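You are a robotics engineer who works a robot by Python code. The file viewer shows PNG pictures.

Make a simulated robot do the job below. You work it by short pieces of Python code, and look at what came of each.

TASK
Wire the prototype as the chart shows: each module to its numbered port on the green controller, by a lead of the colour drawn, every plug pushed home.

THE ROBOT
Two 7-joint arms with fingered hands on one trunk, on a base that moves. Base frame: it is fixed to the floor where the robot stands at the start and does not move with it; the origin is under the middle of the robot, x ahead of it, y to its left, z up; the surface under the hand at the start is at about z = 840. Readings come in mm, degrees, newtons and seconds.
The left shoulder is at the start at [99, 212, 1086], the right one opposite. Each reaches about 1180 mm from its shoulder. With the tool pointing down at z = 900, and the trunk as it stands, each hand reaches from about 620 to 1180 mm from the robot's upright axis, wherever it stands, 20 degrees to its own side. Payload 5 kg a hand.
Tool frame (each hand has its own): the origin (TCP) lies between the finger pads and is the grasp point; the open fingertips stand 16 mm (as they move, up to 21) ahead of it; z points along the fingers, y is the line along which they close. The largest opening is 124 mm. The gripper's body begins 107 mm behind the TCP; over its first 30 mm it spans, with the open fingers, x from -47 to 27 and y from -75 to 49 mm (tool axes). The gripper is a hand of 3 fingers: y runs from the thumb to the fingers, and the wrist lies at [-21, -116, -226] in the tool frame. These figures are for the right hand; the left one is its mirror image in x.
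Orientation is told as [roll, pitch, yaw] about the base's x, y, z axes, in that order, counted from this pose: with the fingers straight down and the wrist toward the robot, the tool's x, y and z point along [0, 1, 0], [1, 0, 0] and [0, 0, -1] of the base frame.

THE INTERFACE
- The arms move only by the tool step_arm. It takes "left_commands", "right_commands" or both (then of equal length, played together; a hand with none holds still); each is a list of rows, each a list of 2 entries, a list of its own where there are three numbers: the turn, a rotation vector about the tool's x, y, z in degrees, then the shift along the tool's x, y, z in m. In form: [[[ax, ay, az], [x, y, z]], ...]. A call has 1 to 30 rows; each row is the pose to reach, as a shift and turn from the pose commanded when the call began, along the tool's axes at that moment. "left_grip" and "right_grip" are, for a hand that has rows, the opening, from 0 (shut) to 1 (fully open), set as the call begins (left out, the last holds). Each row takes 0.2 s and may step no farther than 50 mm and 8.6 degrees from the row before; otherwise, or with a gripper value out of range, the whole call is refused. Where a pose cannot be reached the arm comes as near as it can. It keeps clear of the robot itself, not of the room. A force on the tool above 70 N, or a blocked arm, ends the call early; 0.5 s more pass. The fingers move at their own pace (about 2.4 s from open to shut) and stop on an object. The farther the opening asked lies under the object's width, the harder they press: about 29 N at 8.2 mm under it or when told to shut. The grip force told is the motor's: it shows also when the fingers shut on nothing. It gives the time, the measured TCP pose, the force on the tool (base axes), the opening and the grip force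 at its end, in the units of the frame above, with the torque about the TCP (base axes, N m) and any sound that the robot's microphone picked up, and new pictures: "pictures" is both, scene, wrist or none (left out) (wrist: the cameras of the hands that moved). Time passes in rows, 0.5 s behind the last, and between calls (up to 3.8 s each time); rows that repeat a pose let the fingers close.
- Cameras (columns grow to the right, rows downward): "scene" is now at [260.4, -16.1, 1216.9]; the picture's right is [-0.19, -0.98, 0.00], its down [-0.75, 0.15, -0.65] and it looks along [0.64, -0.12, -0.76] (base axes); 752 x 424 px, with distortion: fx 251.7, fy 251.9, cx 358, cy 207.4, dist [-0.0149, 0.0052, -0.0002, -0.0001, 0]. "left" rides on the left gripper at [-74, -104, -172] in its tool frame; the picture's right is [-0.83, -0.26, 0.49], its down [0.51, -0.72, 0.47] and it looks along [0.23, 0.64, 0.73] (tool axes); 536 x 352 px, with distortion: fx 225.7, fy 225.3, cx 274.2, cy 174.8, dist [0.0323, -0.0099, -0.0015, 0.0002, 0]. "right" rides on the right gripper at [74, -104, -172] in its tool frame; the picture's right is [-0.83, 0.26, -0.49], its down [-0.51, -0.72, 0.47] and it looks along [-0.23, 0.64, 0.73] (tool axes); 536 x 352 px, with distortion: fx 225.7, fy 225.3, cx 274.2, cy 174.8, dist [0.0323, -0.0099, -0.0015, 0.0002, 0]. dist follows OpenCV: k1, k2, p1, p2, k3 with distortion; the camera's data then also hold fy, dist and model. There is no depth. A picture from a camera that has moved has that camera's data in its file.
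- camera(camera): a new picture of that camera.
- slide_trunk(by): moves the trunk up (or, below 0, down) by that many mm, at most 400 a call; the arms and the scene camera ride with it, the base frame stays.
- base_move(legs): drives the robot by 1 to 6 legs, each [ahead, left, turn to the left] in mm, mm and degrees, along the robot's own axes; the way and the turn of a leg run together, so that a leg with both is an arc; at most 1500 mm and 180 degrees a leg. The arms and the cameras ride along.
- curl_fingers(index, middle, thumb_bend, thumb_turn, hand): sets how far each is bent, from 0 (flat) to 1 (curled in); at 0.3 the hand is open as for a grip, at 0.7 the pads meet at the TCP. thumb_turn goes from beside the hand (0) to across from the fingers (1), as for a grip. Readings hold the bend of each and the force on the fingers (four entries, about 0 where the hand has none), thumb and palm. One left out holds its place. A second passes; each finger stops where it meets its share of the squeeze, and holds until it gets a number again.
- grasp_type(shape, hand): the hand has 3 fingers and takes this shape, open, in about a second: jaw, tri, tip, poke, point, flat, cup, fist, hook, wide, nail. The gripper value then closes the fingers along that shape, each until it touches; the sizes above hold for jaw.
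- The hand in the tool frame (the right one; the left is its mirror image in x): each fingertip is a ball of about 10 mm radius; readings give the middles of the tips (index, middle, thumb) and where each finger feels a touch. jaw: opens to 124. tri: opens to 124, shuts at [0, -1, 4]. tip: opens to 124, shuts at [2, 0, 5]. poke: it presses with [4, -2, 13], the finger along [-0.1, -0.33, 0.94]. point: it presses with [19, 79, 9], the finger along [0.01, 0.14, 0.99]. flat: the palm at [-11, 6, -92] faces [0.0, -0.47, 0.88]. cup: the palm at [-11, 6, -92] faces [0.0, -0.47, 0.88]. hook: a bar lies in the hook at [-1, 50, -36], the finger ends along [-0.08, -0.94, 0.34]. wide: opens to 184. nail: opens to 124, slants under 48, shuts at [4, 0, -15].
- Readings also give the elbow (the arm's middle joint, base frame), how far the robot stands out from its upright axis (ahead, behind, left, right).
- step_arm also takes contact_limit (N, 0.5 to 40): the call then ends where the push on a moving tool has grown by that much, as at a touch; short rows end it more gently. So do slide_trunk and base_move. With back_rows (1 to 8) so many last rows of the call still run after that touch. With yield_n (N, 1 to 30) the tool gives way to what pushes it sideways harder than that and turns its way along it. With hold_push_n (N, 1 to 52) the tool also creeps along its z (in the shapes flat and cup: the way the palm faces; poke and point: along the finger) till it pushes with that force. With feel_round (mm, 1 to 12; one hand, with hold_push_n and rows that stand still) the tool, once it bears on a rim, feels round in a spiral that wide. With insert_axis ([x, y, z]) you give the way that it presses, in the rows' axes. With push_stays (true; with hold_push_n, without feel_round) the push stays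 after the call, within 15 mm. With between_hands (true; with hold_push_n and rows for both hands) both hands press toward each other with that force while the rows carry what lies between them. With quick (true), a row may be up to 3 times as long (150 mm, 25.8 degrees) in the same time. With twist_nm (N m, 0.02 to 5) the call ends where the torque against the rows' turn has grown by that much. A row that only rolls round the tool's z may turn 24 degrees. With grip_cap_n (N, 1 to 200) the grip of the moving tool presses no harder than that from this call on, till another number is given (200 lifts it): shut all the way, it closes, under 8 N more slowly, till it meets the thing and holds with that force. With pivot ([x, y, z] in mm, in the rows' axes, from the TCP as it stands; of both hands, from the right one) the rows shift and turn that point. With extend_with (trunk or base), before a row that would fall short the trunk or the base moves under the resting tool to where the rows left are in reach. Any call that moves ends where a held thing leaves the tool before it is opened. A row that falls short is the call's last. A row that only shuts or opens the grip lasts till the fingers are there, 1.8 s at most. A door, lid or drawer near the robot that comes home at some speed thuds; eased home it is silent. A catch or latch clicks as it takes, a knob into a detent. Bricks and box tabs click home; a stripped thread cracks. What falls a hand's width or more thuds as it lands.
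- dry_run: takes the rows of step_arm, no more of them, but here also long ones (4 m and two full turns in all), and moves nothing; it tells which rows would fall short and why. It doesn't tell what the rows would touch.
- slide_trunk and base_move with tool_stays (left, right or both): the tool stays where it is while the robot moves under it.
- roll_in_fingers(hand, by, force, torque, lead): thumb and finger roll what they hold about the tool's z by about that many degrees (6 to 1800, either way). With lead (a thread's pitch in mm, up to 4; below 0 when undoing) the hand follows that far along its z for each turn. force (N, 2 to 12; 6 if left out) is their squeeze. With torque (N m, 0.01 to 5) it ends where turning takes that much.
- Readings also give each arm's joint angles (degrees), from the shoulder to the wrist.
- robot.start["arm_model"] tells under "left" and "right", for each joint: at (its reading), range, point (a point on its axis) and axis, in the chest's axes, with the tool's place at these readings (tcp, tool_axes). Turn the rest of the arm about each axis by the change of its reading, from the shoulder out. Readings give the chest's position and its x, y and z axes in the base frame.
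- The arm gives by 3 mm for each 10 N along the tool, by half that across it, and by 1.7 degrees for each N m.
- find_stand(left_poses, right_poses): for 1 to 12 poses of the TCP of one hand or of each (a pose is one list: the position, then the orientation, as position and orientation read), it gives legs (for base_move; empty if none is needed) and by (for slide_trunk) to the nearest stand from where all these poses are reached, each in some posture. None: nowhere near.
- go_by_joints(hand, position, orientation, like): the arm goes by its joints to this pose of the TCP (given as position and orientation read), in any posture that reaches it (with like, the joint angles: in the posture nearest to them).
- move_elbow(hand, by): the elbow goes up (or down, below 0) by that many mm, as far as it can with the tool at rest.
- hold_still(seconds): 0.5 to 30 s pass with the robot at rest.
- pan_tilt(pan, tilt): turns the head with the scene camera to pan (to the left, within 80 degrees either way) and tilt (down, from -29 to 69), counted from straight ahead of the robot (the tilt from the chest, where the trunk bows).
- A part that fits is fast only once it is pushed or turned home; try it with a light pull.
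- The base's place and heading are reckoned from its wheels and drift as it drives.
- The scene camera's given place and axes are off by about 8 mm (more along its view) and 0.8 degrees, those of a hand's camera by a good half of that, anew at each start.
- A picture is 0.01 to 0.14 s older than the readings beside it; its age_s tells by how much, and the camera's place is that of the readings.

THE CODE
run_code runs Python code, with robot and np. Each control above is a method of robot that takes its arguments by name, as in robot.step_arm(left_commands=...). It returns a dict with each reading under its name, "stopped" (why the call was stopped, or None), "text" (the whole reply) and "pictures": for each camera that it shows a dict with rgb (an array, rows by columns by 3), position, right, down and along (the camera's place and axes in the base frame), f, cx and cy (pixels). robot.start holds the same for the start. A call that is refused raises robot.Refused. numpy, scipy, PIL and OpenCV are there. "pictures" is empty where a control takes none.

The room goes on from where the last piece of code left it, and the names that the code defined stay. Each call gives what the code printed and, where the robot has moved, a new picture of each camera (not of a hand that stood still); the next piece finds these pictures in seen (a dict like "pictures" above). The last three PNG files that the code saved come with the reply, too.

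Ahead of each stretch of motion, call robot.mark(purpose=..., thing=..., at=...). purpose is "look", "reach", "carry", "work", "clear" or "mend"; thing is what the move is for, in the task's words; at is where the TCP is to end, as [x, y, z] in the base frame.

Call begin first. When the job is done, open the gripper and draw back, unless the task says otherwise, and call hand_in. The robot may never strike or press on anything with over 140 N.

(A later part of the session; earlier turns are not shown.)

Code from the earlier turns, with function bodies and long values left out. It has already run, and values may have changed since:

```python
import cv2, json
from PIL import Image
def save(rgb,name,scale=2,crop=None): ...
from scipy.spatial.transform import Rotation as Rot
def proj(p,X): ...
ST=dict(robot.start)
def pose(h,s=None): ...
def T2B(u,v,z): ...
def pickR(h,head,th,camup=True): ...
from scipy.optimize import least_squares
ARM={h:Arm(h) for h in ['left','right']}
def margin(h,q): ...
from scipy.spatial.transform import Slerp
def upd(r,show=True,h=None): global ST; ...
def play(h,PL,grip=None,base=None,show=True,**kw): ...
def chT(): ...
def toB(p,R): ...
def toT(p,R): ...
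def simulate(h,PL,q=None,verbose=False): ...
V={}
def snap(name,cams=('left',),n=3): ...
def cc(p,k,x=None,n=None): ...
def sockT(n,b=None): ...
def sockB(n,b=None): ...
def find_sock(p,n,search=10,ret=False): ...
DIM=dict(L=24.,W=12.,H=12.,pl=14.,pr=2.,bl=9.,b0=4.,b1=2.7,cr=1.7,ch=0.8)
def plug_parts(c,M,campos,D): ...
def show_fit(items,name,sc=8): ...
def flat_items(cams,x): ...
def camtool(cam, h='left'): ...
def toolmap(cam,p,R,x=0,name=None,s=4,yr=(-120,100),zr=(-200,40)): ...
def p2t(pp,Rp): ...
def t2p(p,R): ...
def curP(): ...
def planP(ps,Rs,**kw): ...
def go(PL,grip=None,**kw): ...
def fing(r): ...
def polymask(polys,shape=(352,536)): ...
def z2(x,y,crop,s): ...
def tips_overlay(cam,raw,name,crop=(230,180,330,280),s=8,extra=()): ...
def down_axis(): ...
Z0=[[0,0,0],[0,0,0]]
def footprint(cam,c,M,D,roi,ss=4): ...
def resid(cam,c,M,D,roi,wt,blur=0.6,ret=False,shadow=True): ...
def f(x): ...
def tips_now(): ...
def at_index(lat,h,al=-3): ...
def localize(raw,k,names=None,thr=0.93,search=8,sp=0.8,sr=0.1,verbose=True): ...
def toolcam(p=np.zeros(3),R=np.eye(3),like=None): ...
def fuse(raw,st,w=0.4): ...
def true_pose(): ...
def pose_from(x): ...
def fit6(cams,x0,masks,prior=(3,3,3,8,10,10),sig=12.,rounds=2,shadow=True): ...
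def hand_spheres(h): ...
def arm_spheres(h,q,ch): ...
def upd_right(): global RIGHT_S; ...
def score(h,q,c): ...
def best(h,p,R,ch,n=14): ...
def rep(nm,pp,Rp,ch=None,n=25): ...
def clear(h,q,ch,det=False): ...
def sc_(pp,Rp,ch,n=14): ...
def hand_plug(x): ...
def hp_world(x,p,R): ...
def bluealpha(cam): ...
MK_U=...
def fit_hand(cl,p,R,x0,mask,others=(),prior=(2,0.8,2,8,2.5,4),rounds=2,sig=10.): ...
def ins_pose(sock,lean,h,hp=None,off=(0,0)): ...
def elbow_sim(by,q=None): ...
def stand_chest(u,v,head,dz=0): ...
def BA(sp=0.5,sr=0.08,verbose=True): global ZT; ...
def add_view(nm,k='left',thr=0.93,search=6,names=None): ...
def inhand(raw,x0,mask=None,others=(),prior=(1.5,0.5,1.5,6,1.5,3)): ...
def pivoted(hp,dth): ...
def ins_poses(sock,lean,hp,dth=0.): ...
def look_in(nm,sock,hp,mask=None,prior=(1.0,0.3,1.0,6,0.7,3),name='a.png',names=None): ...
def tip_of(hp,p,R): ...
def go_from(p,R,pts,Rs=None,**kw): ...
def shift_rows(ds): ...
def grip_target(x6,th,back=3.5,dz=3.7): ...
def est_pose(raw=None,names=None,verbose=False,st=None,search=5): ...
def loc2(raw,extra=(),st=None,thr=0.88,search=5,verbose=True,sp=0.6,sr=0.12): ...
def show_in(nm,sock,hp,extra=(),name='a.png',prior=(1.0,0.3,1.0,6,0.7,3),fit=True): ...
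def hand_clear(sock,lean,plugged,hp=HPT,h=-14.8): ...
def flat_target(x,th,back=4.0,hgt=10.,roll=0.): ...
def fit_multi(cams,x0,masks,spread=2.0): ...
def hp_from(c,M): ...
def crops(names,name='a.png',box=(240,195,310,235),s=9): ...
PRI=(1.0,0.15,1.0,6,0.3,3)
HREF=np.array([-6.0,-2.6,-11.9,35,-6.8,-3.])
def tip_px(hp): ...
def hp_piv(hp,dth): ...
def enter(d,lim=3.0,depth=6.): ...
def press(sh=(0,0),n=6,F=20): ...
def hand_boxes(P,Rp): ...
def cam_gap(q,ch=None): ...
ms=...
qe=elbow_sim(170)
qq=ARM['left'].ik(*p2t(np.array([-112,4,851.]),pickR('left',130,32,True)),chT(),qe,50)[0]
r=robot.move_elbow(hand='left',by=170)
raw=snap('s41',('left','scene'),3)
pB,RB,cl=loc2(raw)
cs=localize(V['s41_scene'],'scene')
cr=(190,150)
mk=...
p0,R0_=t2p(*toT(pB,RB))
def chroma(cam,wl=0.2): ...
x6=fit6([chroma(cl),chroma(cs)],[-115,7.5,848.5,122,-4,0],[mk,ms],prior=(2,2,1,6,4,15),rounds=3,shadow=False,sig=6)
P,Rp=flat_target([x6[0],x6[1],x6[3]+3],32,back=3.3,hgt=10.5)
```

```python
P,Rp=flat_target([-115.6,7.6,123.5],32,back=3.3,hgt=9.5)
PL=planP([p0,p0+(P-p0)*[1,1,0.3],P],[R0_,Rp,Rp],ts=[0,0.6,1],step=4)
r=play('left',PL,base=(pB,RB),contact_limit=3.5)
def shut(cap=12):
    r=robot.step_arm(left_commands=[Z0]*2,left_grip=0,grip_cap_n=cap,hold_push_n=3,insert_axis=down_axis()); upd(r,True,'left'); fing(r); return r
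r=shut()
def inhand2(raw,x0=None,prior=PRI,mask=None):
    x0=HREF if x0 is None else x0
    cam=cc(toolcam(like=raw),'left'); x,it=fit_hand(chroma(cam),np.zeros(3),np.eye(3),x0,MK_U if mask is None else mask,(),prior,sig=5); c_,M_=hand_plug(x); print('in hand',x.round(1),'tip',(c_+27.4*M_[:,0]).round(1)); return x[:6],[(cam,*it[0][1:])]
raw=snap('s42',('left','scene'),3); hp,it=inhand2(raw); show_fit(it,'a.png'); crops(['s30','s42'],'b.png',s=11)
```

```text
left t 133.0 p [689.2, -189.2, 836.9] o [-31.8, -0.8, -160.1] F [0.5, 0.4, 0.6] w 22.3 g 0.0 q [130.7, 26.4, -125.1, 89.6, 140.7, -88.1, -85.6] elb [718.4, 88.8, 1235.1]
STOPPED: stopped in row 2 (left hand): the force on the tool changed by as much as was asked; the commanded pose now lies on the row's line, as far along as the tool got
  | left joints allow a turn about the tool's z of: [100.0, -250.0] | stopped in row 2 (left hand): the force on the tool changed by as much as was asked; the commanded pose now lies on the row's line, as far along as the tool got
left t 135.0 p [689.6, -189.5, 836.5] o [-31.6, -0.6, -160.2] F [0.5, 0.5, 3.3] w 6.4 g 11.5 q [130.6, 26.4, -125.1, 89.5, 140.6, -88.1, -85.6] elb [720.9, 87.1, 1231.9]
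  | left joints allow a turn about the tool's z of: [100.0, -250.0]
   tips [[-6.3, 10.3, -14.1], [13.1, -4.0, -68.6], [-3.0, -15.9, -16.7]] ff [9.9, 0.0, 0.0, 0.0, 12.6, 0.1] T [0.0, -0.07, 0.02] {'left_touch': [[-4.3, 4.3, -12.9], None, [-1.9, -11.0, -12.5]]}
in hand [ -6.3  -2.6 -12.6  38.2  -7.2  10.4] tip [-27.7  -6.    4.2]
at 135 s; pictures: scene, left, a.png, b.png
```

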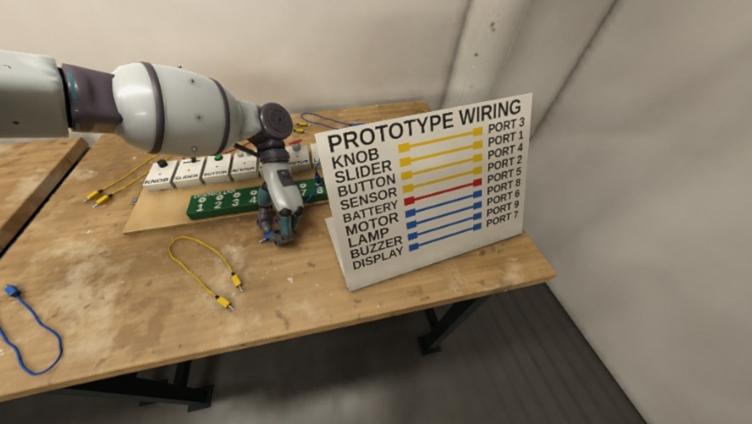

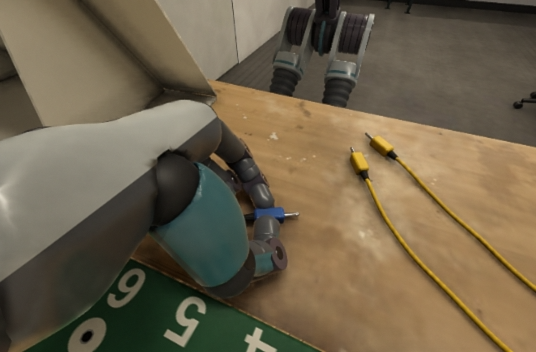

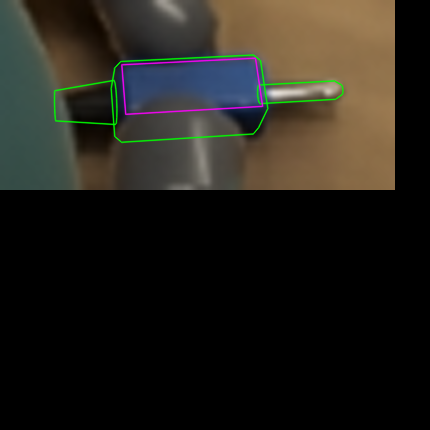

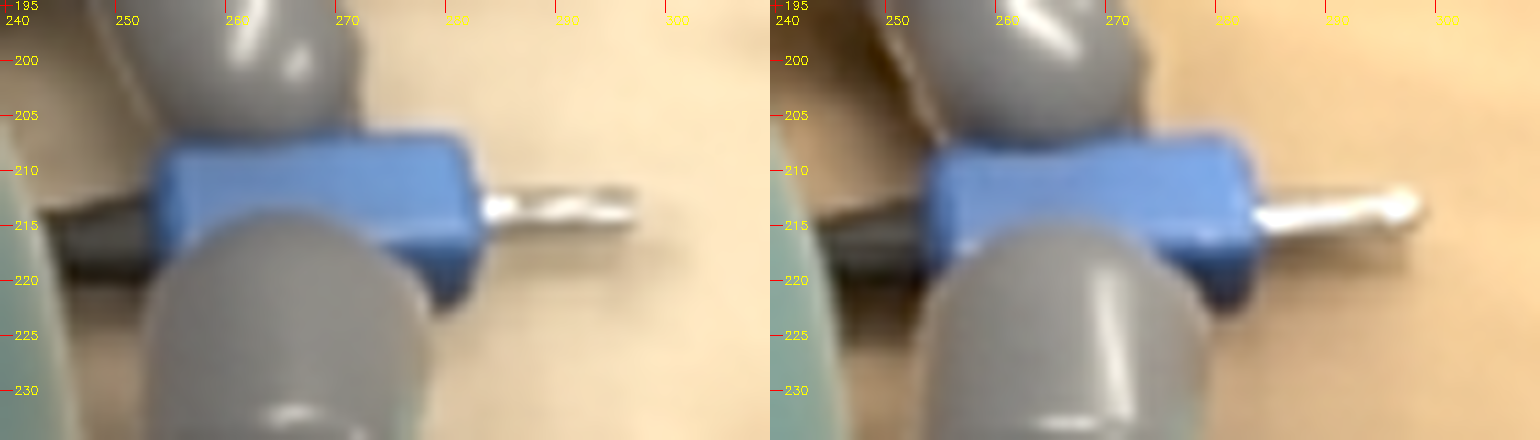

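```python
HP=hp.copy(); HP[3]=36.5; HP[5]=-2; LEAN=168
pH,RH=t2p(*ins_pose('m6',LEAN,22,HP)); p0,R0_=curP()
Rm=Slerp([0,1],Rot.from_matrix([R0_,RH]))(0.45).as_matrix(); A1=np.array([-15,-135,1000.])
PL=planP([p0,p0+[0,0,60],np.array([-85,-70,985.]),A1],[R0_,R0_,Rm],ts=[0,0.12,1],step=28)
qq=simulate('left',PL); print(cam_gap(qq))
PL2=planP([A1,np.array([70,-120,1020.]),pH+[0,0,40],pH],[Rm,RH,RH],ts=[0,0.75,1],step=28)
q2=simulate('left',PL2,qq); simulate('left',[toB(*ins_pose('m6',LEAN,h,HP)) for h in (10,0,-15)],q2)
robot.mark(purpose='carry',thing='blue plug to the MOTOR socket',at=PL2[-1][0].tolist())
r=go(PL); fing(r)
raw=snap('s43',('left','scene','right'),2); hp,it=inhand2(raw); save(V['s43_right']['rgb'],'b.png',8,(60,130,220,270)); save(V['s43_scene']['rgb'],'c.png',8,(230,100,370,230))
```

```text
n 11 q_end [ 141.   31. -113.   96.  138.  -59.  -79.] elbowT [-204.  306. 1313.] err 0.0002 margin 22 {'chart': 36, 'table': 63, 'wall': 332, 'boxes': 16, 'feat': 78, 'plugs': 60, 'self': 336, 'rarm': 432}
(93, 58)
n 11 q_end [ 126.   48. -111.  104.  118.   -7.  -91.] elbowT [-263.  422. 1195.] err 0.0001 margin 30 {'chart': 71, 'table': 95, 'wall': 318, 'boxes': 41, 'feat': 19, 'plugs': 62, 'self': 339, 'rarm': 434}
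n 3 q_end [ 121.   47. -108.  102.  118.   -6.  -94.] elbowT [-262.  420. 1166.] err 0.0 margin 39 {'chart': 183, 'table': 58, 'wall': 318, 'boxes': 4, 'feat': 11, 'plugs': 42, 'self': 382, 'rarm': 505}
left t 137.9 p [749.2, -358.6, 982.8] o [7.2, 3.7, -141.7] F [0.7, -0.2, 0.1] w 6.4 g 5.3 q [138.3, 31.7, -108.9, 95.7, 134.2, -60.7, -76.6] elb [704.6, 129.0, 1291.5]
  | left joints allow a turn about the tool's z of: [120.0, -60.0]
   tips [[-5.7, 10.9, -14.3], [13.0, -2.8, -71.4], [-3.2, -17.4, -17.5]] ff [5.1, 0.0, 0.1, 0.0, 5.2, 0.0] T [-0.04, -0.02, 0.02] {'left_touch': [[-5.2, 4.2, -14.7], None, [-4.4, -7.6, -15.8]]}
in hand [ -5.7  -2.7 -11.5  34.9  -7.4   5.8] tip [-28.   -6.2   4. ]
at 138 s; pictures: scene, left, b.png, c.png
```

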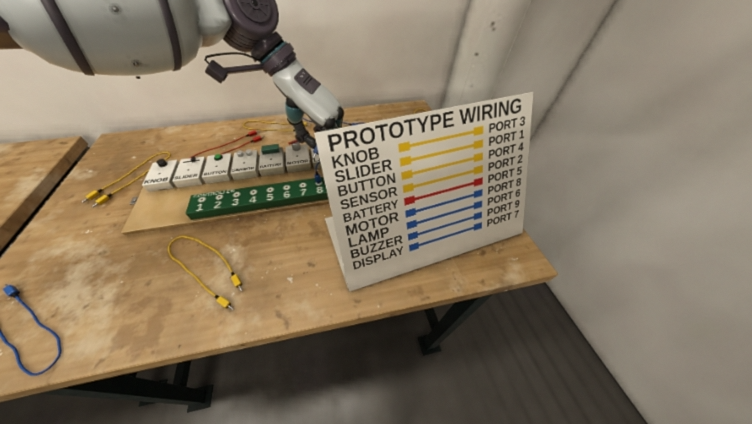

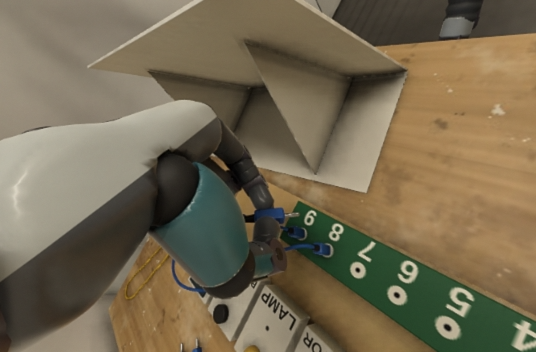

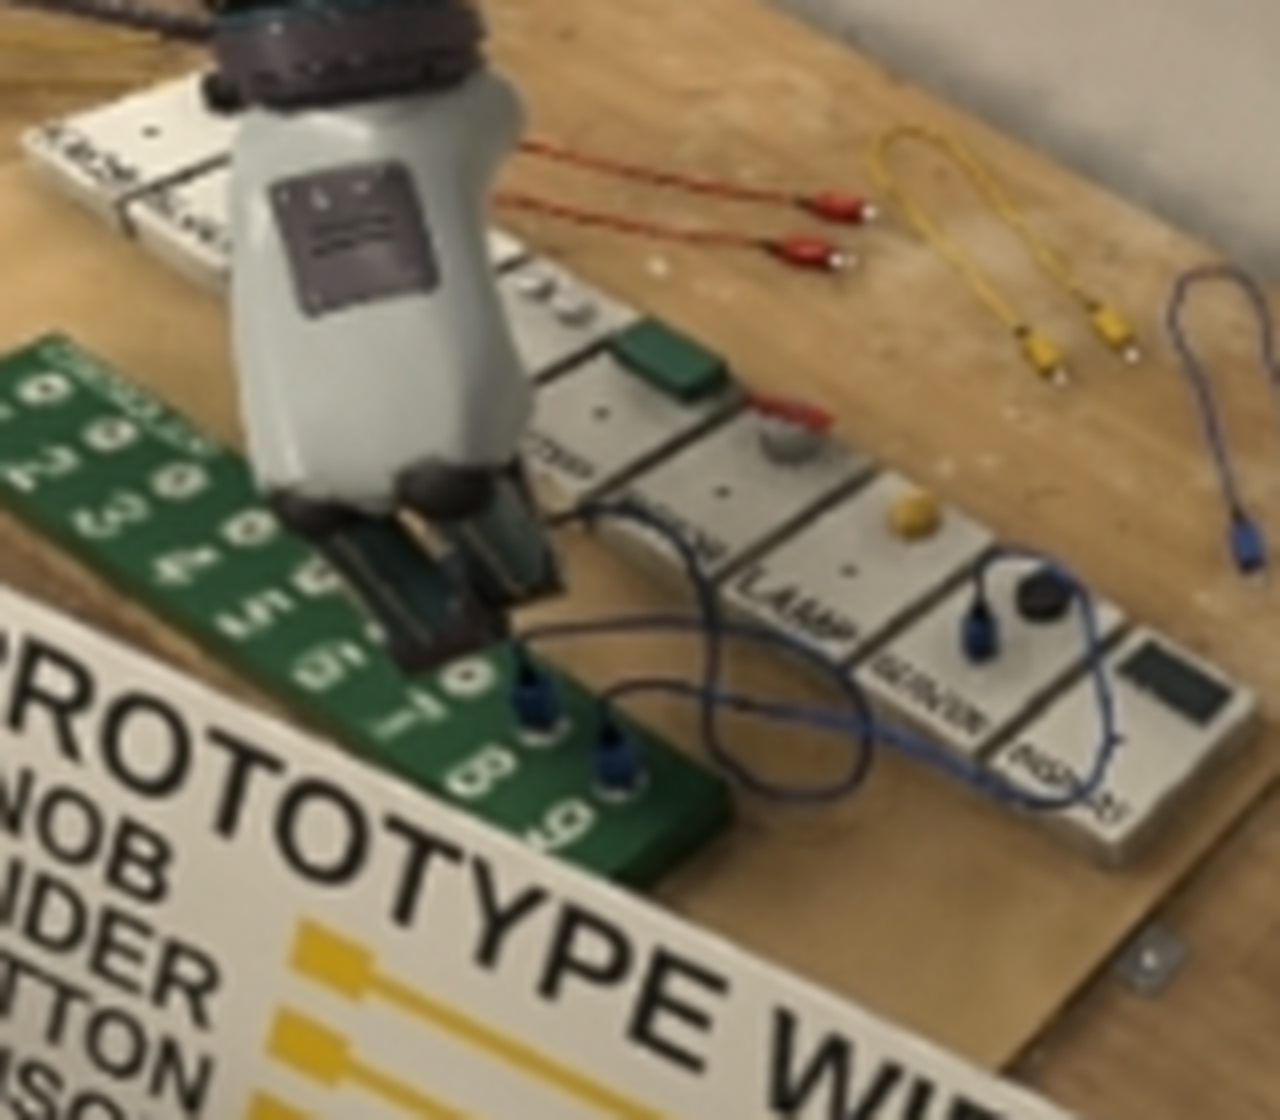

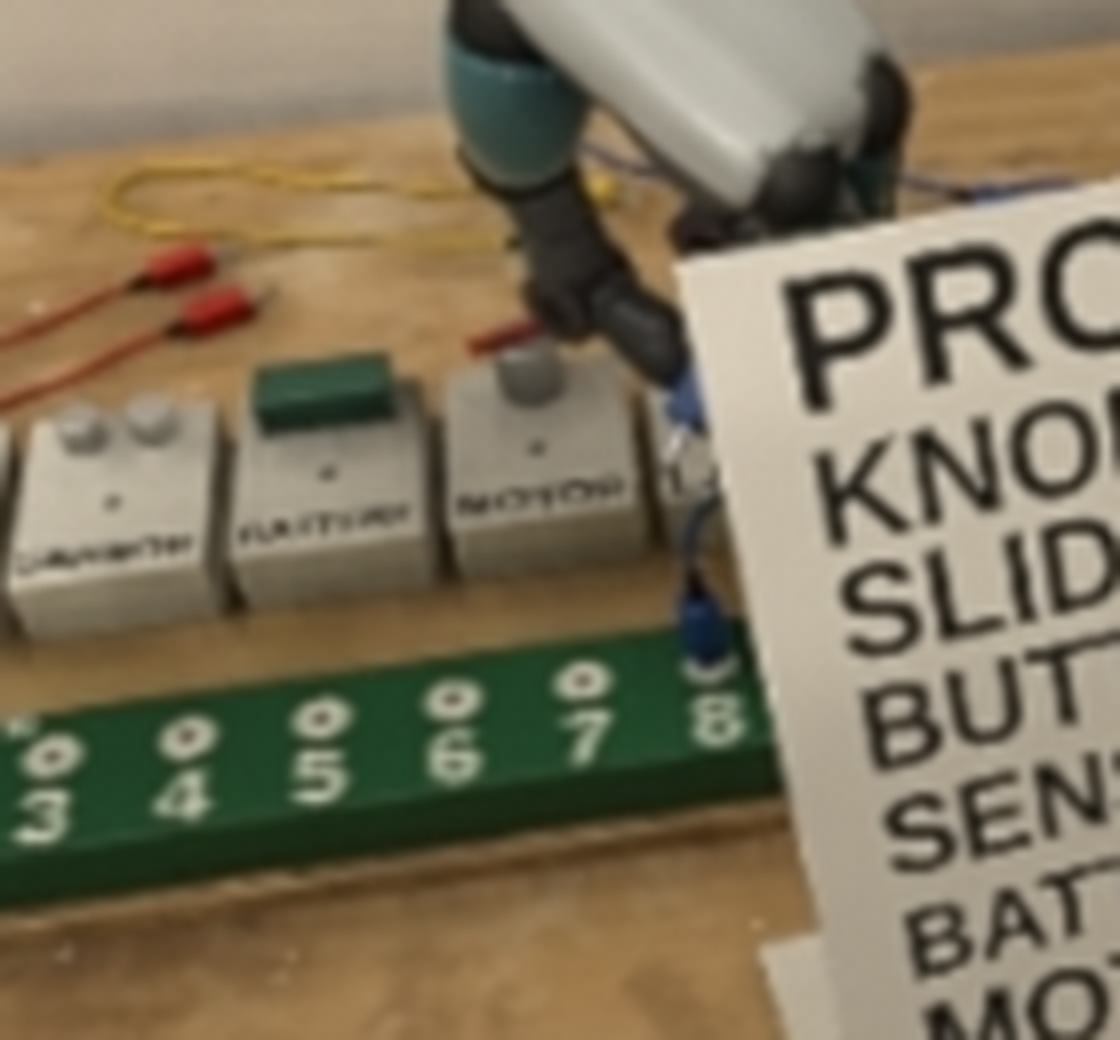

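```python
HP=hp.copy(); HP[4]=-6.9; HP[5]=-2; LEAN=172
pH,RH=t2p(*ins_pose('m6',LEAN,14,HP)); p0,R0_=curP()
PL=planP([p0,np.array([60,-115,1015.]),pH+[-5,0,45],pH],[R0_,RH,RH],ts=[0,0.75,1],step=26)
q2=simulate('left',PL)
r=go(PL); fing(r)
def show_in(nm,sock,hp,extra=(),name='a.png',prior=PRI,fit=True):
    raw=snap(nm,('left',),4)
    if fit: hp,it=inhand2(raw,np.r_[hp[0],HREF[1],hp[2:4],HREF[4:]],prior); hp[5]=HREF[5]
    pB,RB,cl=loc2(raw,extra); p,R=toT(pB,RB); c_,M_=hp_world(hp,p,R); tip=c_+27.4*M_[:,0]; f=find_sock(cl,sock,4)
    print('tip rel',(tip-sockT(sock)).round(1),'axis',M_[:,0].round(3),'hole',None if f is None else (f[0].round(1),round(float(f[1]),2),(f[0]-proj(cl,sockB(sock))[0]).round(1)))
    x0,y0=238,185; s=10
    im=np.asarray(raw['rgbf'])[y0:y0+55,x0:x0+90]; im=np.clip((im/np.percentile(im,97))**0.7*255,0,255).astype(np.uint8); im=cv2.resize(im,None,fx=s,fy=s,interpolation=cv2.INTER_CUBIC); im2=im.copy()
    for n,P in plug_parts(*hp_world(hp,pB,RB),np.asarray(cl['position']),DIM):
        if n in('pin','edge','boot'): cv2.polylines(im2,[cv2.convexHull((((proj(cl,P)-[x0,y0]+.5)*s-.5)*16).round().astype(np.int32))],True,(0,255,0),1,cv2.LINE_AA,4)
    t=np.linspace(0,2*np.pi,30)
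    for rr in (2.2,8): cv2.polylines(im2,[(((proj(cl,[T2B(*(sockT(sock)+[rr*np.cos(x),rr*np.sin(x),0])) for x in t])-[x0,y0]+.5)*s-.5)*16).round().astype(np.int32)],True,(255,0,0),1,cv2.LINE_AA,4)
    Image.fromarray(np.concatenate([im,im2],1)).save(name)
    return hp,p,R
hp,p,R=show_in('s44','m6',HP)
snap('s44',('right',),2); save(V['s44_right']['rgb'],'b.png',6,(60,130,240,270))
```

```text
n 11 q_end [ 147.   35. -143.  106.  108.   18.  -65.] elbowT [-235.  349. 1328.] err 0.0002 margin 4 {'chart': 74, 'table': 82, 'wall': 323, 'boxes': 33, 'feat': 18, 'plugs': 55, 'self': 333, 'rarm': 437}
left t 141.5 p [900.5, -344.2, 919.6] o [55.4, -7.1, -118.0] F [0.4, 1.1, -0.2] w 6.4 g 5.1 q [141.1, 40.3, -134.0, 106.1, 111.8, 11.3, -74.5] elb [681.2, 210.1, 1288.4]
  | left joints allow a turn about the tool's z of: [220.0, -250.0]
   tips [[-5.7, 10.9, -14.3], [13.0, -2.8, -71.4], [-3.5, -16.2, -17.6]] ff [5.0, 0.0, 0.0, 0.1, 5.1, 0.1] T [-0.01, 0.0, -0.02] {'left_touch': [[-4.5, 4.1, -14.5], None, [-4.0, -7.6, -15.5]]}
in hand [ -5.1  -2.6 -10.8  34.5  -6.8   6.6] tip [-27.5  -5.8   4.7]
n [-0.35  0.21 -1.17 -0.05  0.02  0.01] {'p5': [0.2, -0.1], 'p6': [0.1, 0.2], 'p7': [-0.1, 0.3], 'm5': [-0.0, -0.5]}
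tip rel [ 0.1  0.2 14.9] axis [-0.005 -0.003 -1.   ] hole (array([314.7, 212. ]), 0.54, array([-0.3,  0.2]))
at 142 s; pictures: scene, left, a.png, b.png
```

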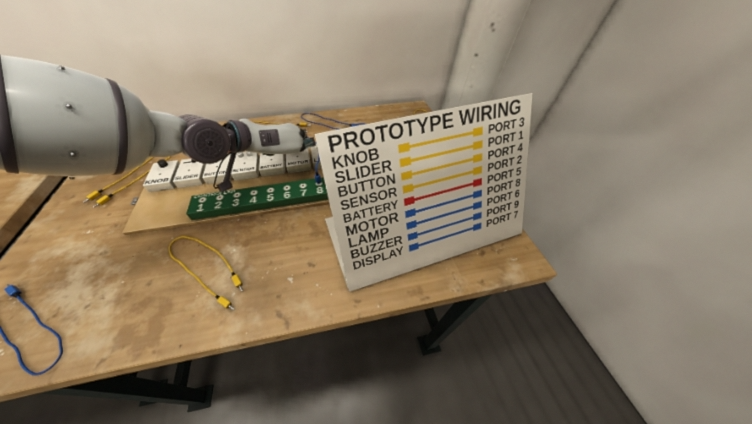

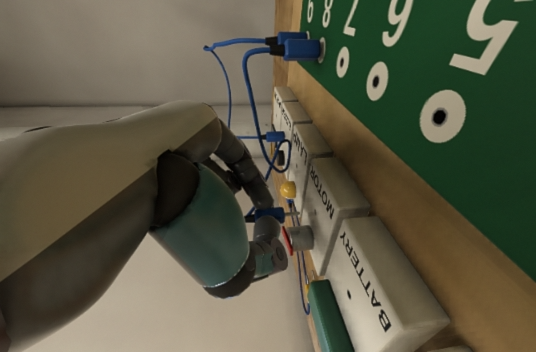

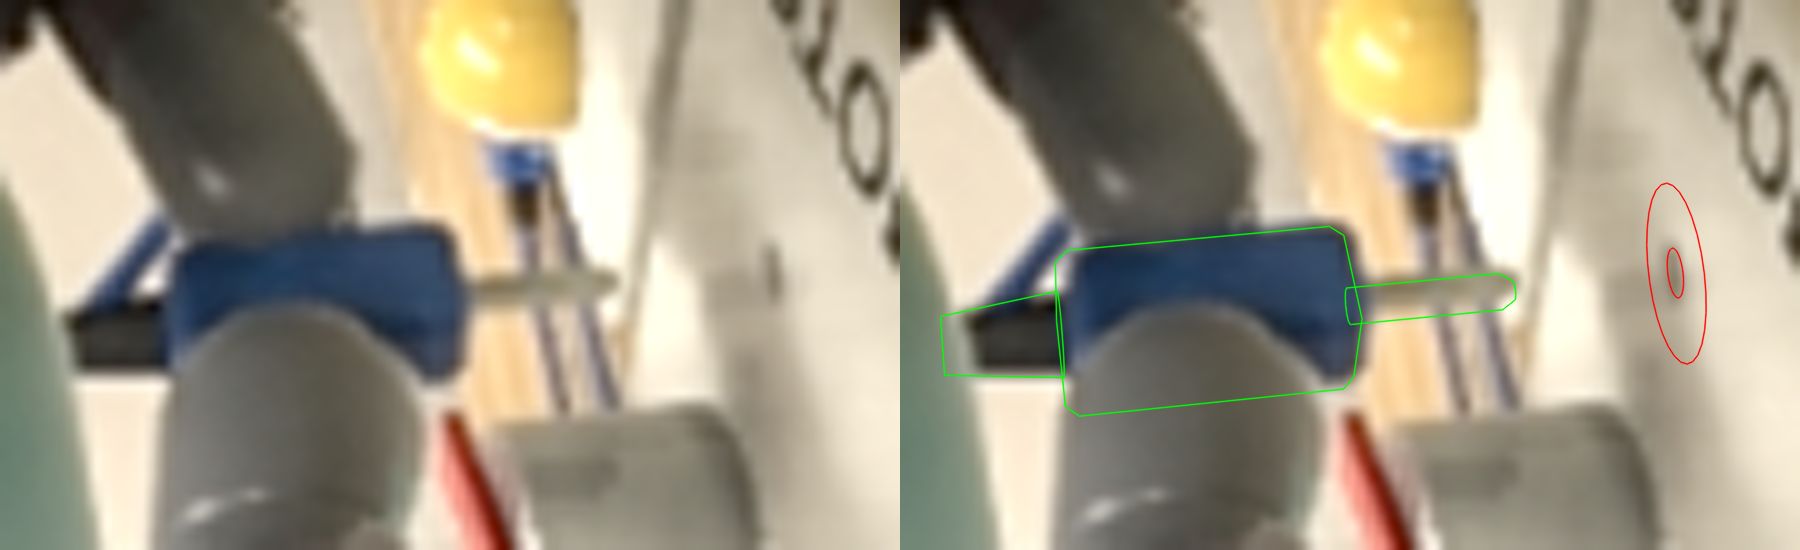

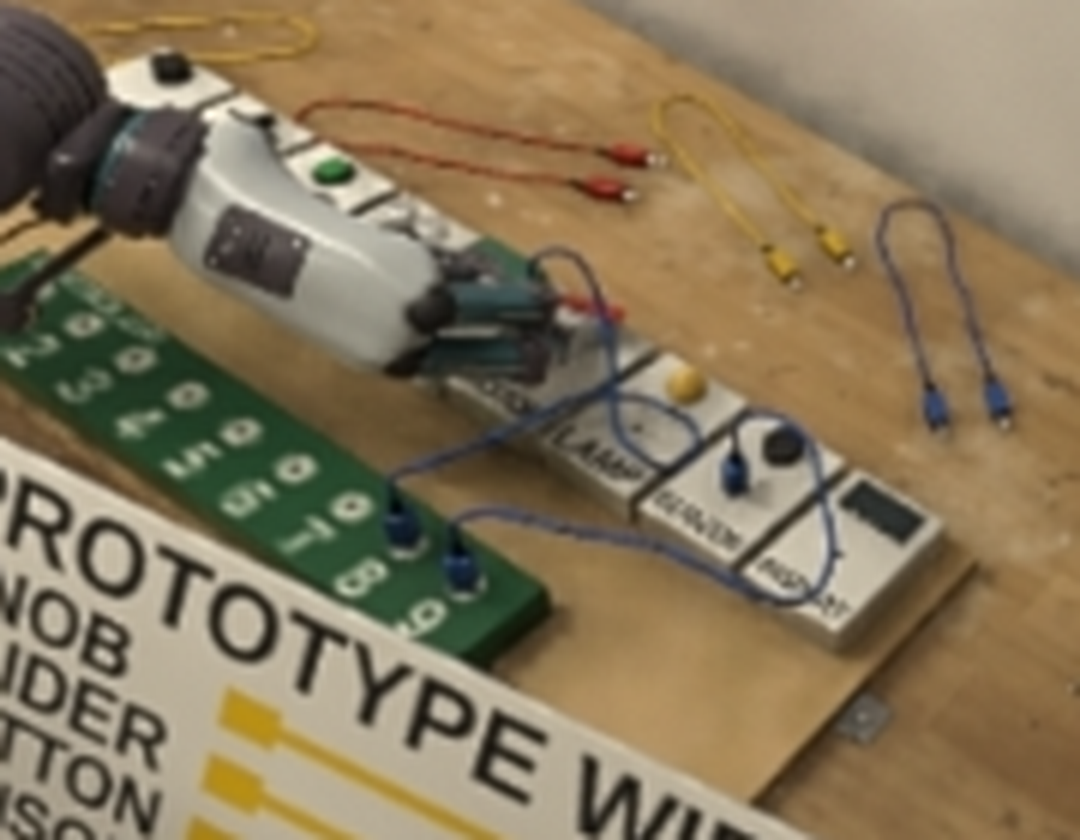

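```python
def hp_lm(tip,base=None,ref=HREF):
    """in-hand pose from the pixel of the pin's tip (and of the body's front middle)"""
    cam=cc(toolcam(like=V['s33_left']),'left'); c0,M0=hand_plug(ref)
    def mk_(x): h=hp_piv(np.r_[c0+x[0]*M0[:,0]+x[1]*M0[:,2],ref[3:]],x[2]); return h
    def f(x):
        c_,M_=hand_plug(mk_(x)); uv=proj(cam,[c_+27.4*M_[:,0],c_+14*M_[:,0]]); r_=list((uv[0]-tip)/0.2)+[x[1]/0.8,x[2]/8]
        if base is not None: r_.append((uv[1][1]-base)/0.25)
        return np.array(r_)
    x=least_squares(f,[0,0,0.01],diff_step=None,x_scale=[1,1,3],method='lm').x; h=mk_(x); h[5]=ref[5]; print('lm',x.round(1),h.round(1)); return h
HP=hp_lm(np.array([299.4,212.8]),213.8)
d=tip_of(HP,p,R)-sockT('m6'); print(d.round(1),hp_world(HP,p,R)[1][:,0].round(3))
robot.mark(purpose='work',thing='blue plug into the MOTOR socket',at=T2B(*(p-d+[0,0,-15])).tolist())
def enter(d,lim=3.0,depth=5.):
    rows=[[-d[0],-d[1],-max(d[2]-1.5,0.3)],[-d[0],-d[1],-d[2]-1.5],[-d[0],-d[1],-d[2]-depth]]
    if d[2]>7: rows=[[-d[0],-d[1],-(d[2]-1.5)*0.55]]+rows
    r=robot.step_arm(left_commands=shift_rows(rows),contact_limit=lim); upd(r,True,'left'); fing(r); return r
r=enter(d)
hp,p,R=show_in('s45','m6',HP,fit=False)
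```

```text
lm [0.3 0.5 0.9] [ -6.5  -2.6 -12.1  35.9  -6.8  -3. ]
[-1.1  0.4 14.6] [ 0.018 -0.007 -1.   ]
left t 142.9 p [900.5, -343.5, 901.3] o [55.3, -7.1, -118.0] F [-0.4, -0.5, 2.4] w 6.5 g 7.5 q [137.1, 41.1, -131.2, 105.1, 113.1, 10.5, -78.4] elb [688.7, 211.5, 1264.9]
  | left joints allow a turn about the tool's z of: [220.0, -250.0]
   tips [[-5.7, 10.9, -14.3], [13.0, -2.8, -71.4], [-3.5, -16.2, -17.6]] ff [5.3, 0.0, 0.0, 0.1, 5.3, 0.0] T [0.01, 0.04, -0.01] {'left_touch': [[-4.4, 3.4, -14.0], None, [-4.4, -7.3, -16.3]]}
n [ 0.02  0.95 -0.28 -0.07  0.03  0.  ] {'p5': [0.3, -0.3], 'p6': [0.1, 0.0], 'p7': [-0.1, 0.2], 'm5': [-0.1, -0.2]}
tip rel [-0.4  0.5 -4. ] axis [ 0.018 -0.006 -1.   ] hole (array([294.2, 213. ]), 0.45, array([-0.6,  0. ]))
at 143 s; pictures: scene, left, a.png
```

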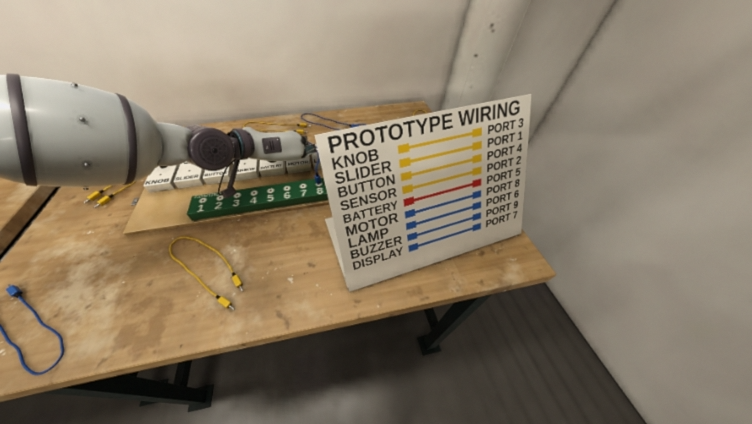

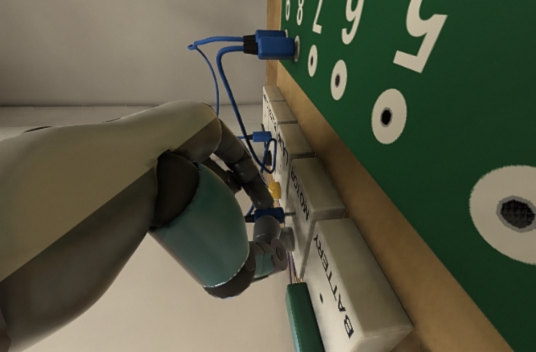

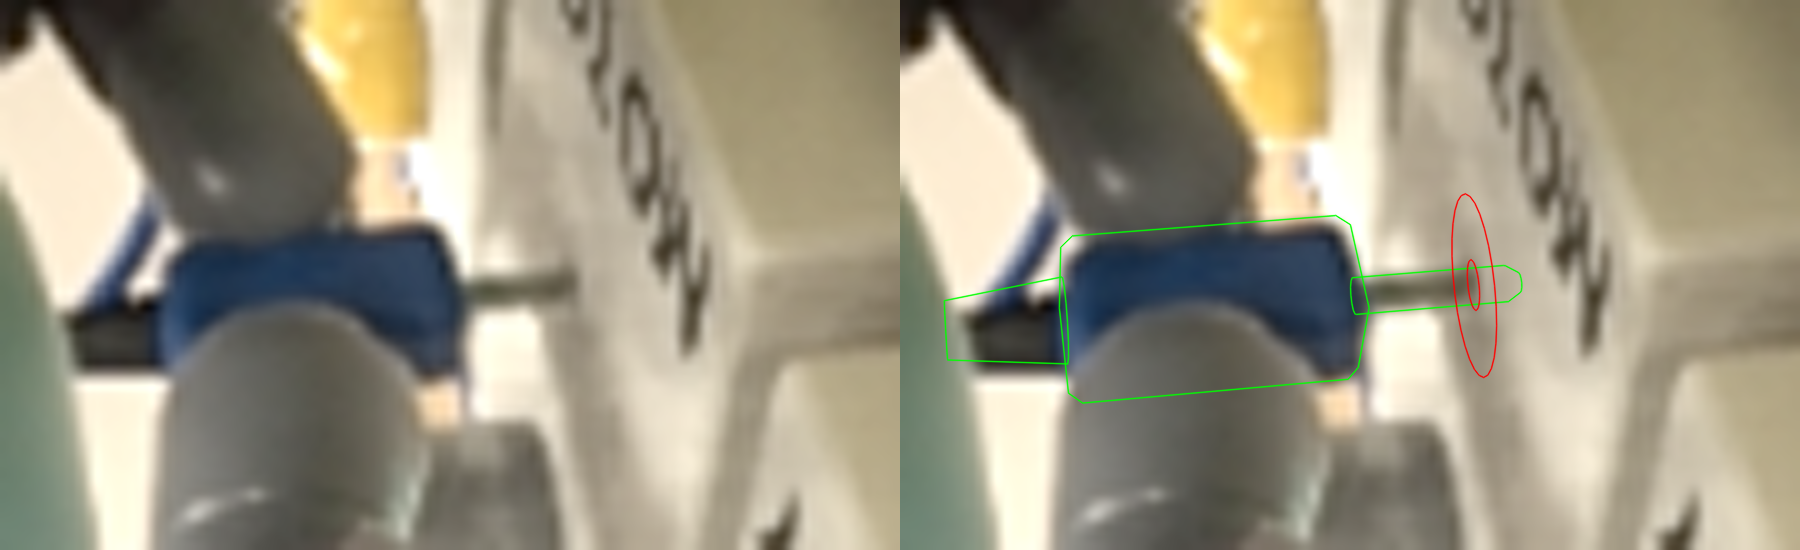

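```python
r=press((0.6,-0.4),n=8,F=21)
hp,p,R=show_in('s46','m6',HP,fit=False)
save(V['s46_left']['rgb'],'b.png',10,(220,5,330,85))
```

```text
left t 144.9 p [899.3, -343.7, 886.9] o [55.4, -7.1, -117.9] F [-2.5, 3.6, 15.3] w 5.3 g 29.1 q [135.4, 41.0, -131.0, 104.4, 111.9, 11.4, -78.3] elb [691.9, 205.2, 1254.2]
  | left joints allow a turn about the tool's z of: [220.0, -270.0] | heard: snap
   tips [[-6.7, 10.7, -13.9], [13.0, -2.8, -71.4], [-0.5, -14.6, -17.9]] ff [24.5, 0.0, 0.0, 0.1, 28.0, 0.1] T [0.06, 0.15, -0.04] {'left_touch': [[-3.7, 4.9, -8.6], None, [-0.8, -7.6, -11.5]]}
n [-0.07  1.23 -0.63 -0.02  0.01  0.02] {'p4': [0.2, -1.0], 'p5': [0.0, -0.0], 'p6': [-0.1, 0.3], 'm5': [-0.0, -0.1]}
tip rel [ -1.5   0.5 -18. ] axis [ 0.02  -0.008 -1.   ] hole (array([278.3, 215.2]), 0.32, array([-0.8, -0.1]))
at 145 s; pictures: scene, left, a.png, b.png
```

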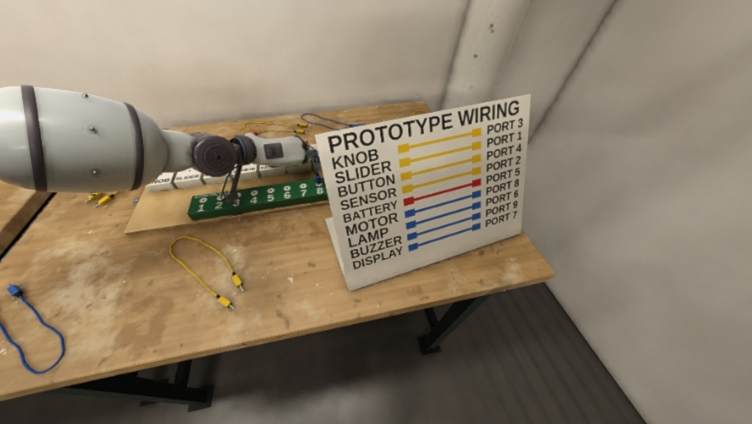

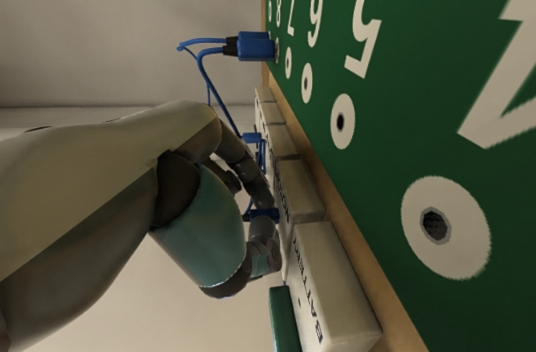

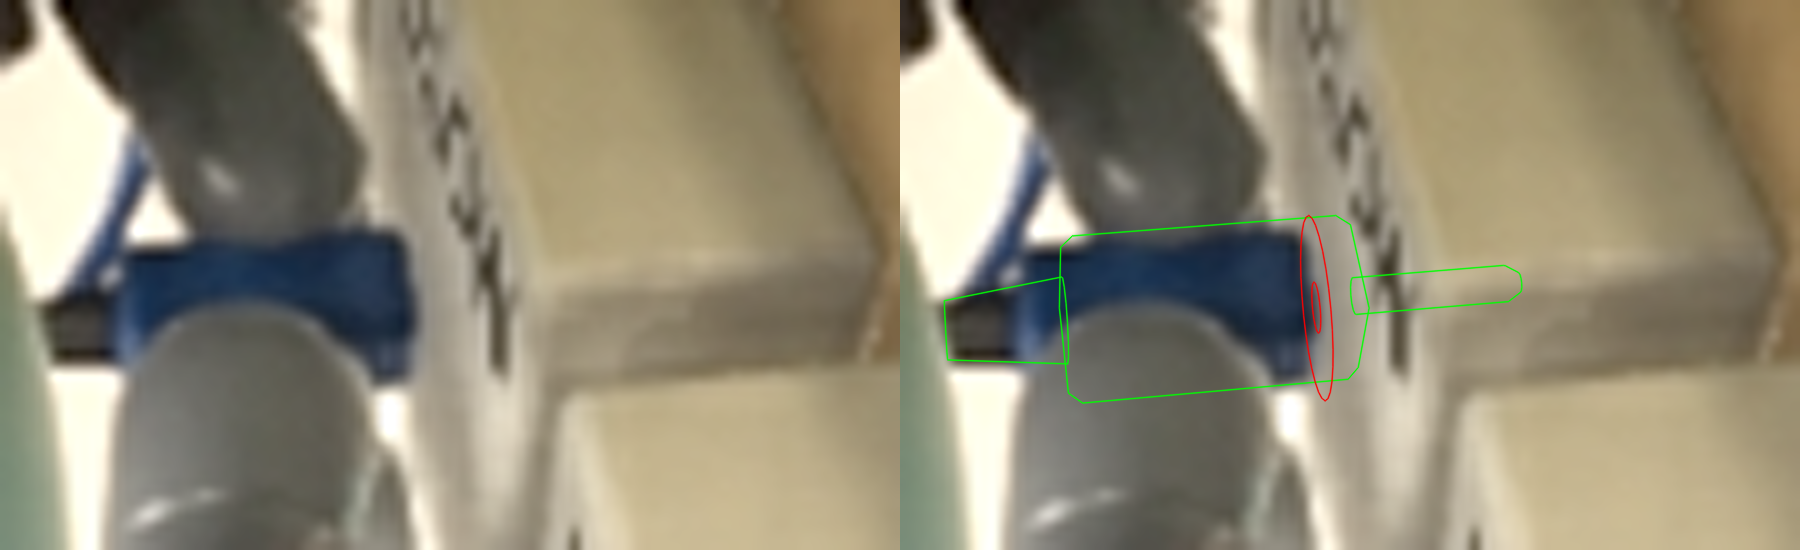

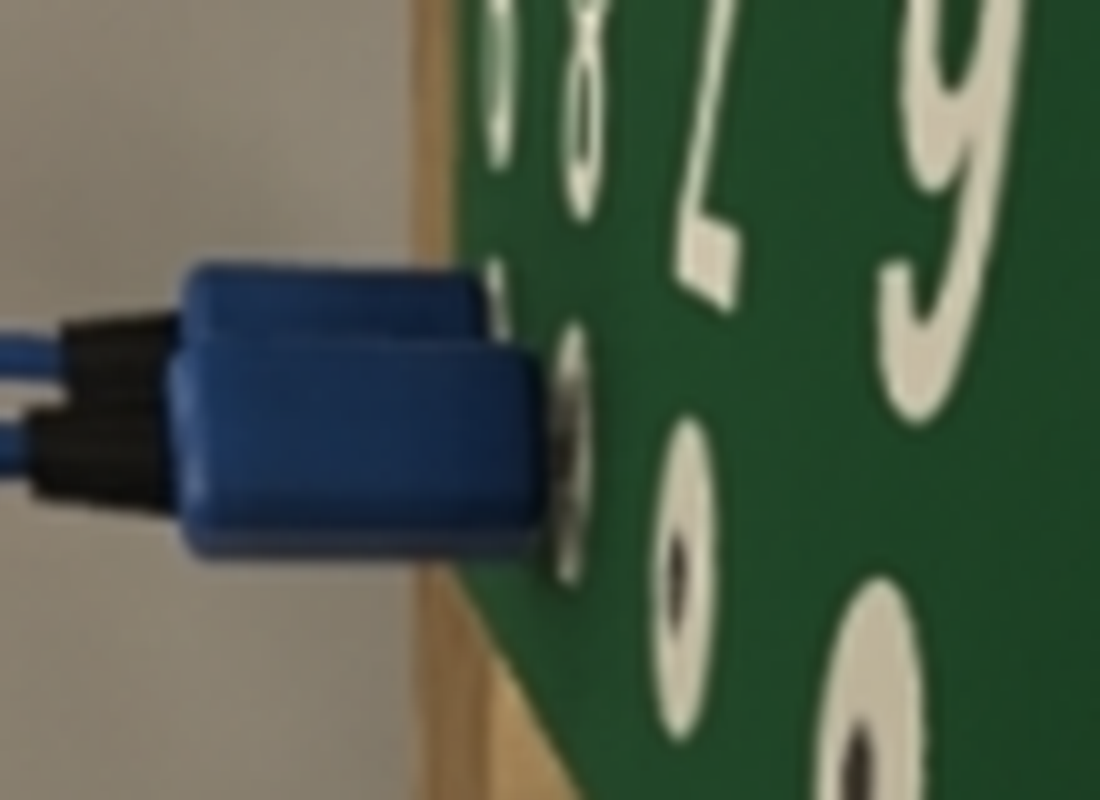

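```python
robot.mark(purpose='work',thing='blue plug in the MOTOR socket (light pull)',at=(pose('left')[0]+[0,0,11]).tolist())
r=robot.step_arm(left_commands=shift_rows([[0,0,6],[0,0,11]])); upd(r,True,'left')
p0,R0_=curP()
c0,M0=hand_plug(HREF); HG=np.r_[c0+1.5*M0[:,0],HREF[3:]]
PG,RG=t2p(*ins_pose('p8',120,-12.4,HG)); print(PG)
Ph=PG-24*RG[:,2]
PL=planP([p0,p0-45*R0_[:,2]+[0,0,8],np.array([20,-45,945.]),Ph-25*RG[:,2],Ph],[R0_,R0_,RG,RG],ts=[0,0.15,0.85,1],step=30)
PLUGGED=['p9','m8']
qq=simulate('left',PL,verbose=True)
```

```text
left t 145.6 p [900.4, -343.2, 887.8] o [54.9, -7.0, -118.0] F [-1.6, 2.8, -3.0] w 4.4 g 28.8 q [136.1, 41.0, -131.4, 104.9, 112.5, 11.1, -78.4] elb [686.4, 207.0, 1258.3]
  | left joints allow a turn about the tool's z of: [220.0, -260.0]
[  -1.72822633 -118.6745029   899.29360022]
0 [120. -74. 898.] [ 138.   41. -133.  107.  115.   12.  -79.] 0.0 {'chart': 172, 'table': 62, 'wall': 334, 'boxes': 12, 'feat': 26, 'plugs': 56, 'self': 358, 'rarm': 498}
1 [ 98. -69. 915.] [ 142.   43. -136.  111.  117.   12.  -81.] 0.0 {'chart': 165, 'table': 79, 'wall': 356, 'boxes': 29, 'feat': 50, 'plugs': 56, 'self': 343, 'rarm': 500}
2 [ 79. -66. 925.] [116.  54. -99. 111. 105. -12. -86.] 0.0001 {'chart': 149, 'table': 89, 'wall': 369, 'boxes': 41, 'feat': 68, 'plugs': 55, 'self': 368, 'rarm': 516}
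3 [ 61. -62. 931.] [ 107.   56.  -87.  110.  119.  -23. -105.] 0.0 {'chart': 139, 'table': 96, 'wall': 382, 'boxes': 50, 'feat': 83, 'plugs': 64, 'self': 378, 'rarm': 518}
4 [ 44. -61. 935.] [ 102.   56.  -81.  109.  127.  -31. -116.] 0.0 {'chart': 133, 'table': 99, 'wall': 393, 'boxes': 53, 'feat': 95, 'plugs': 70, 'self': 386, 'rarm': 519}
5 [ 28. -64. 935.] [ 100.   56.  -77.  107.  132.  -39. -123.] 0.0003 {'chart': 129, 'table': 99, 'wall': 403, 'boxes': 51, 'feat': 102, 'plugs': 71, 'self': 393, 'rarm': 518}
6 [ 14. -72. 932.] [  99.   54.  -76.  105.  135.  -46. -129.] 0.0001 {'chart': 125, 'table': 97, 'wall': 401, 'boxes': 47, 'feat': 108, 'plugs': 69, 'self': 399, 'rarm': 516}
7 [  2. -83. 927.] [  99.   52.  -75.  103.  137.  -53. -133.] 0.0001 {'chart': 121, 'table': 92, 'wall': 387, 'boxes': 42, 'feat': 111, 'plugs': 66, 'self': 406, 'rarm': 512}
8 [ -6. -95. 921.] [  99.   49.  -75.   99.  139.  -60. -137.] 0.0 {'chart': 121, 'table': 86, 'wall': 369, 'boxes': 36, 'feat': 113, 'plugs': 58, 'self': 414, 'rarm': 508}
9 [  -7. -107.  913.] [  98.   47.  -75.   98.  139.  -61. -139.] 0.0 {'chart': 119, 'table': 77, 'wall': 362, 'boxes': 28, 'feat': 112, 'plugs': 46, 'self': 417, 'rarm': 505}
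10 [  -5. -115.  907.] [  98.   46.  -75.   97.  138.  -61. -139.] 0.0003 {'chart': 119, 'table': 72, 'wall': 360, 'boxes': 22, 'feat': 110, 'plugs': 38, 'self': 418, 'rarm': 504}
n 11 q_end [  98.   46.  -75.   97.  138.  -61. -139.] elbowT [-278.  413. 1052.] err 0.0003 margin 25 {'chart': 119, 'table': 62, 'wall': 334, 'boxes': 12, 'feat': 26, 'plugs': 38, 'self': 343, 'rarm': 498}
at 146 s; pictures: scene
```

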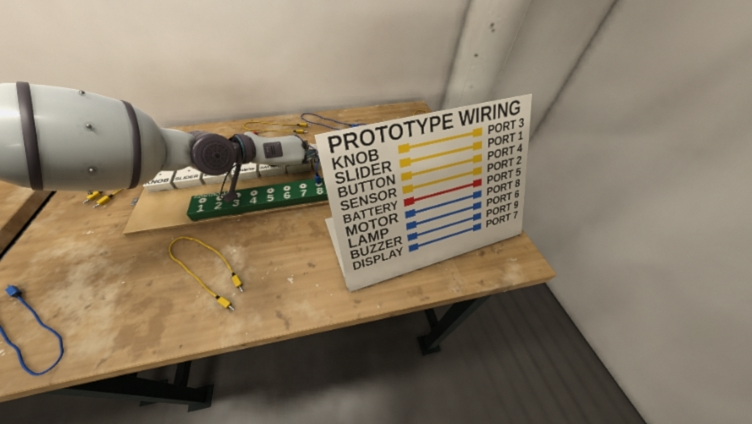

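```python
robot.mark(purpose='clear',thing='blue plug in the MOTOR socket',at=PL[2][0].tolist())
r=robot.step_arm(left_commands=[Z0],left_grip=22/124); upd(r,True,'left')
PL=planP([p0,p0-45*R0_[:,2]+[0,0,8],np.array([20,-45,945.]),PG-50*RG[:,2],PG-20*RG[:,2],PG],[R0_,R0_,RG,RG],ts=[0,0.12,0.7,1],step=24)
robot.mark(purpose='mend',thing='blue plug in port 8, 2 mm proud',at=PL[-1][0].tolist())
r=go(PL); fing(r); PLUGGED=['p9','m8','m6']
hp,p,R=show_in('s47','p8',HG,fit=False)
```

```text
left t 147.2 p [900.5, -343.0, 887.9] o [55.3, -6.9, -118.0] F [0.3, 0.0, 0.2] w 23.9 g 0.0 q [136.1, 41.0, -131.5, 104.8, 112.6, 11.4, -78.6] elb [686.4, 207.0, 1258.3]
  | left joints allow a turn about the tool's z of: [220.0, -260.0]
left t 150.5 p [763.5, -361.0, 894.6] o [55.1, -6.9, -170.7] F [0.0, -0.7, 0.7] w 23.6 g 0.1 q [98.3, 43.4, -76.7, 94.7, 137.9, -59.8, -139.5] elb [667.2, 228.6, 1046.3]
  | left joints allow a turn about the tool's z of: [90.0, -140.0]
   tips [[-5.0, 20.6, -15.0], [13.3, -5.1, -57.2], [-2.9, -22.0, -17.4]] ff [0.0, 0.0, 0.0, 0.2, 0.1, 0.0] T [0.03, 0.03, -0.02] {}
n [ 0.32  0.89 -0.12 -0.05  0.03  0.01] {'p5': [-0.1, -0.2], 'p6': [-0.1, -0.2]}
tip rel [  2.5  -2.5 -11. ] axis [-0.001 -0.    -1.   ] hole (array([288.3, 210.1]), 0.8, array([-0.4, -0.5]))
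at 150 s; pictures: scene, left, a.png
```

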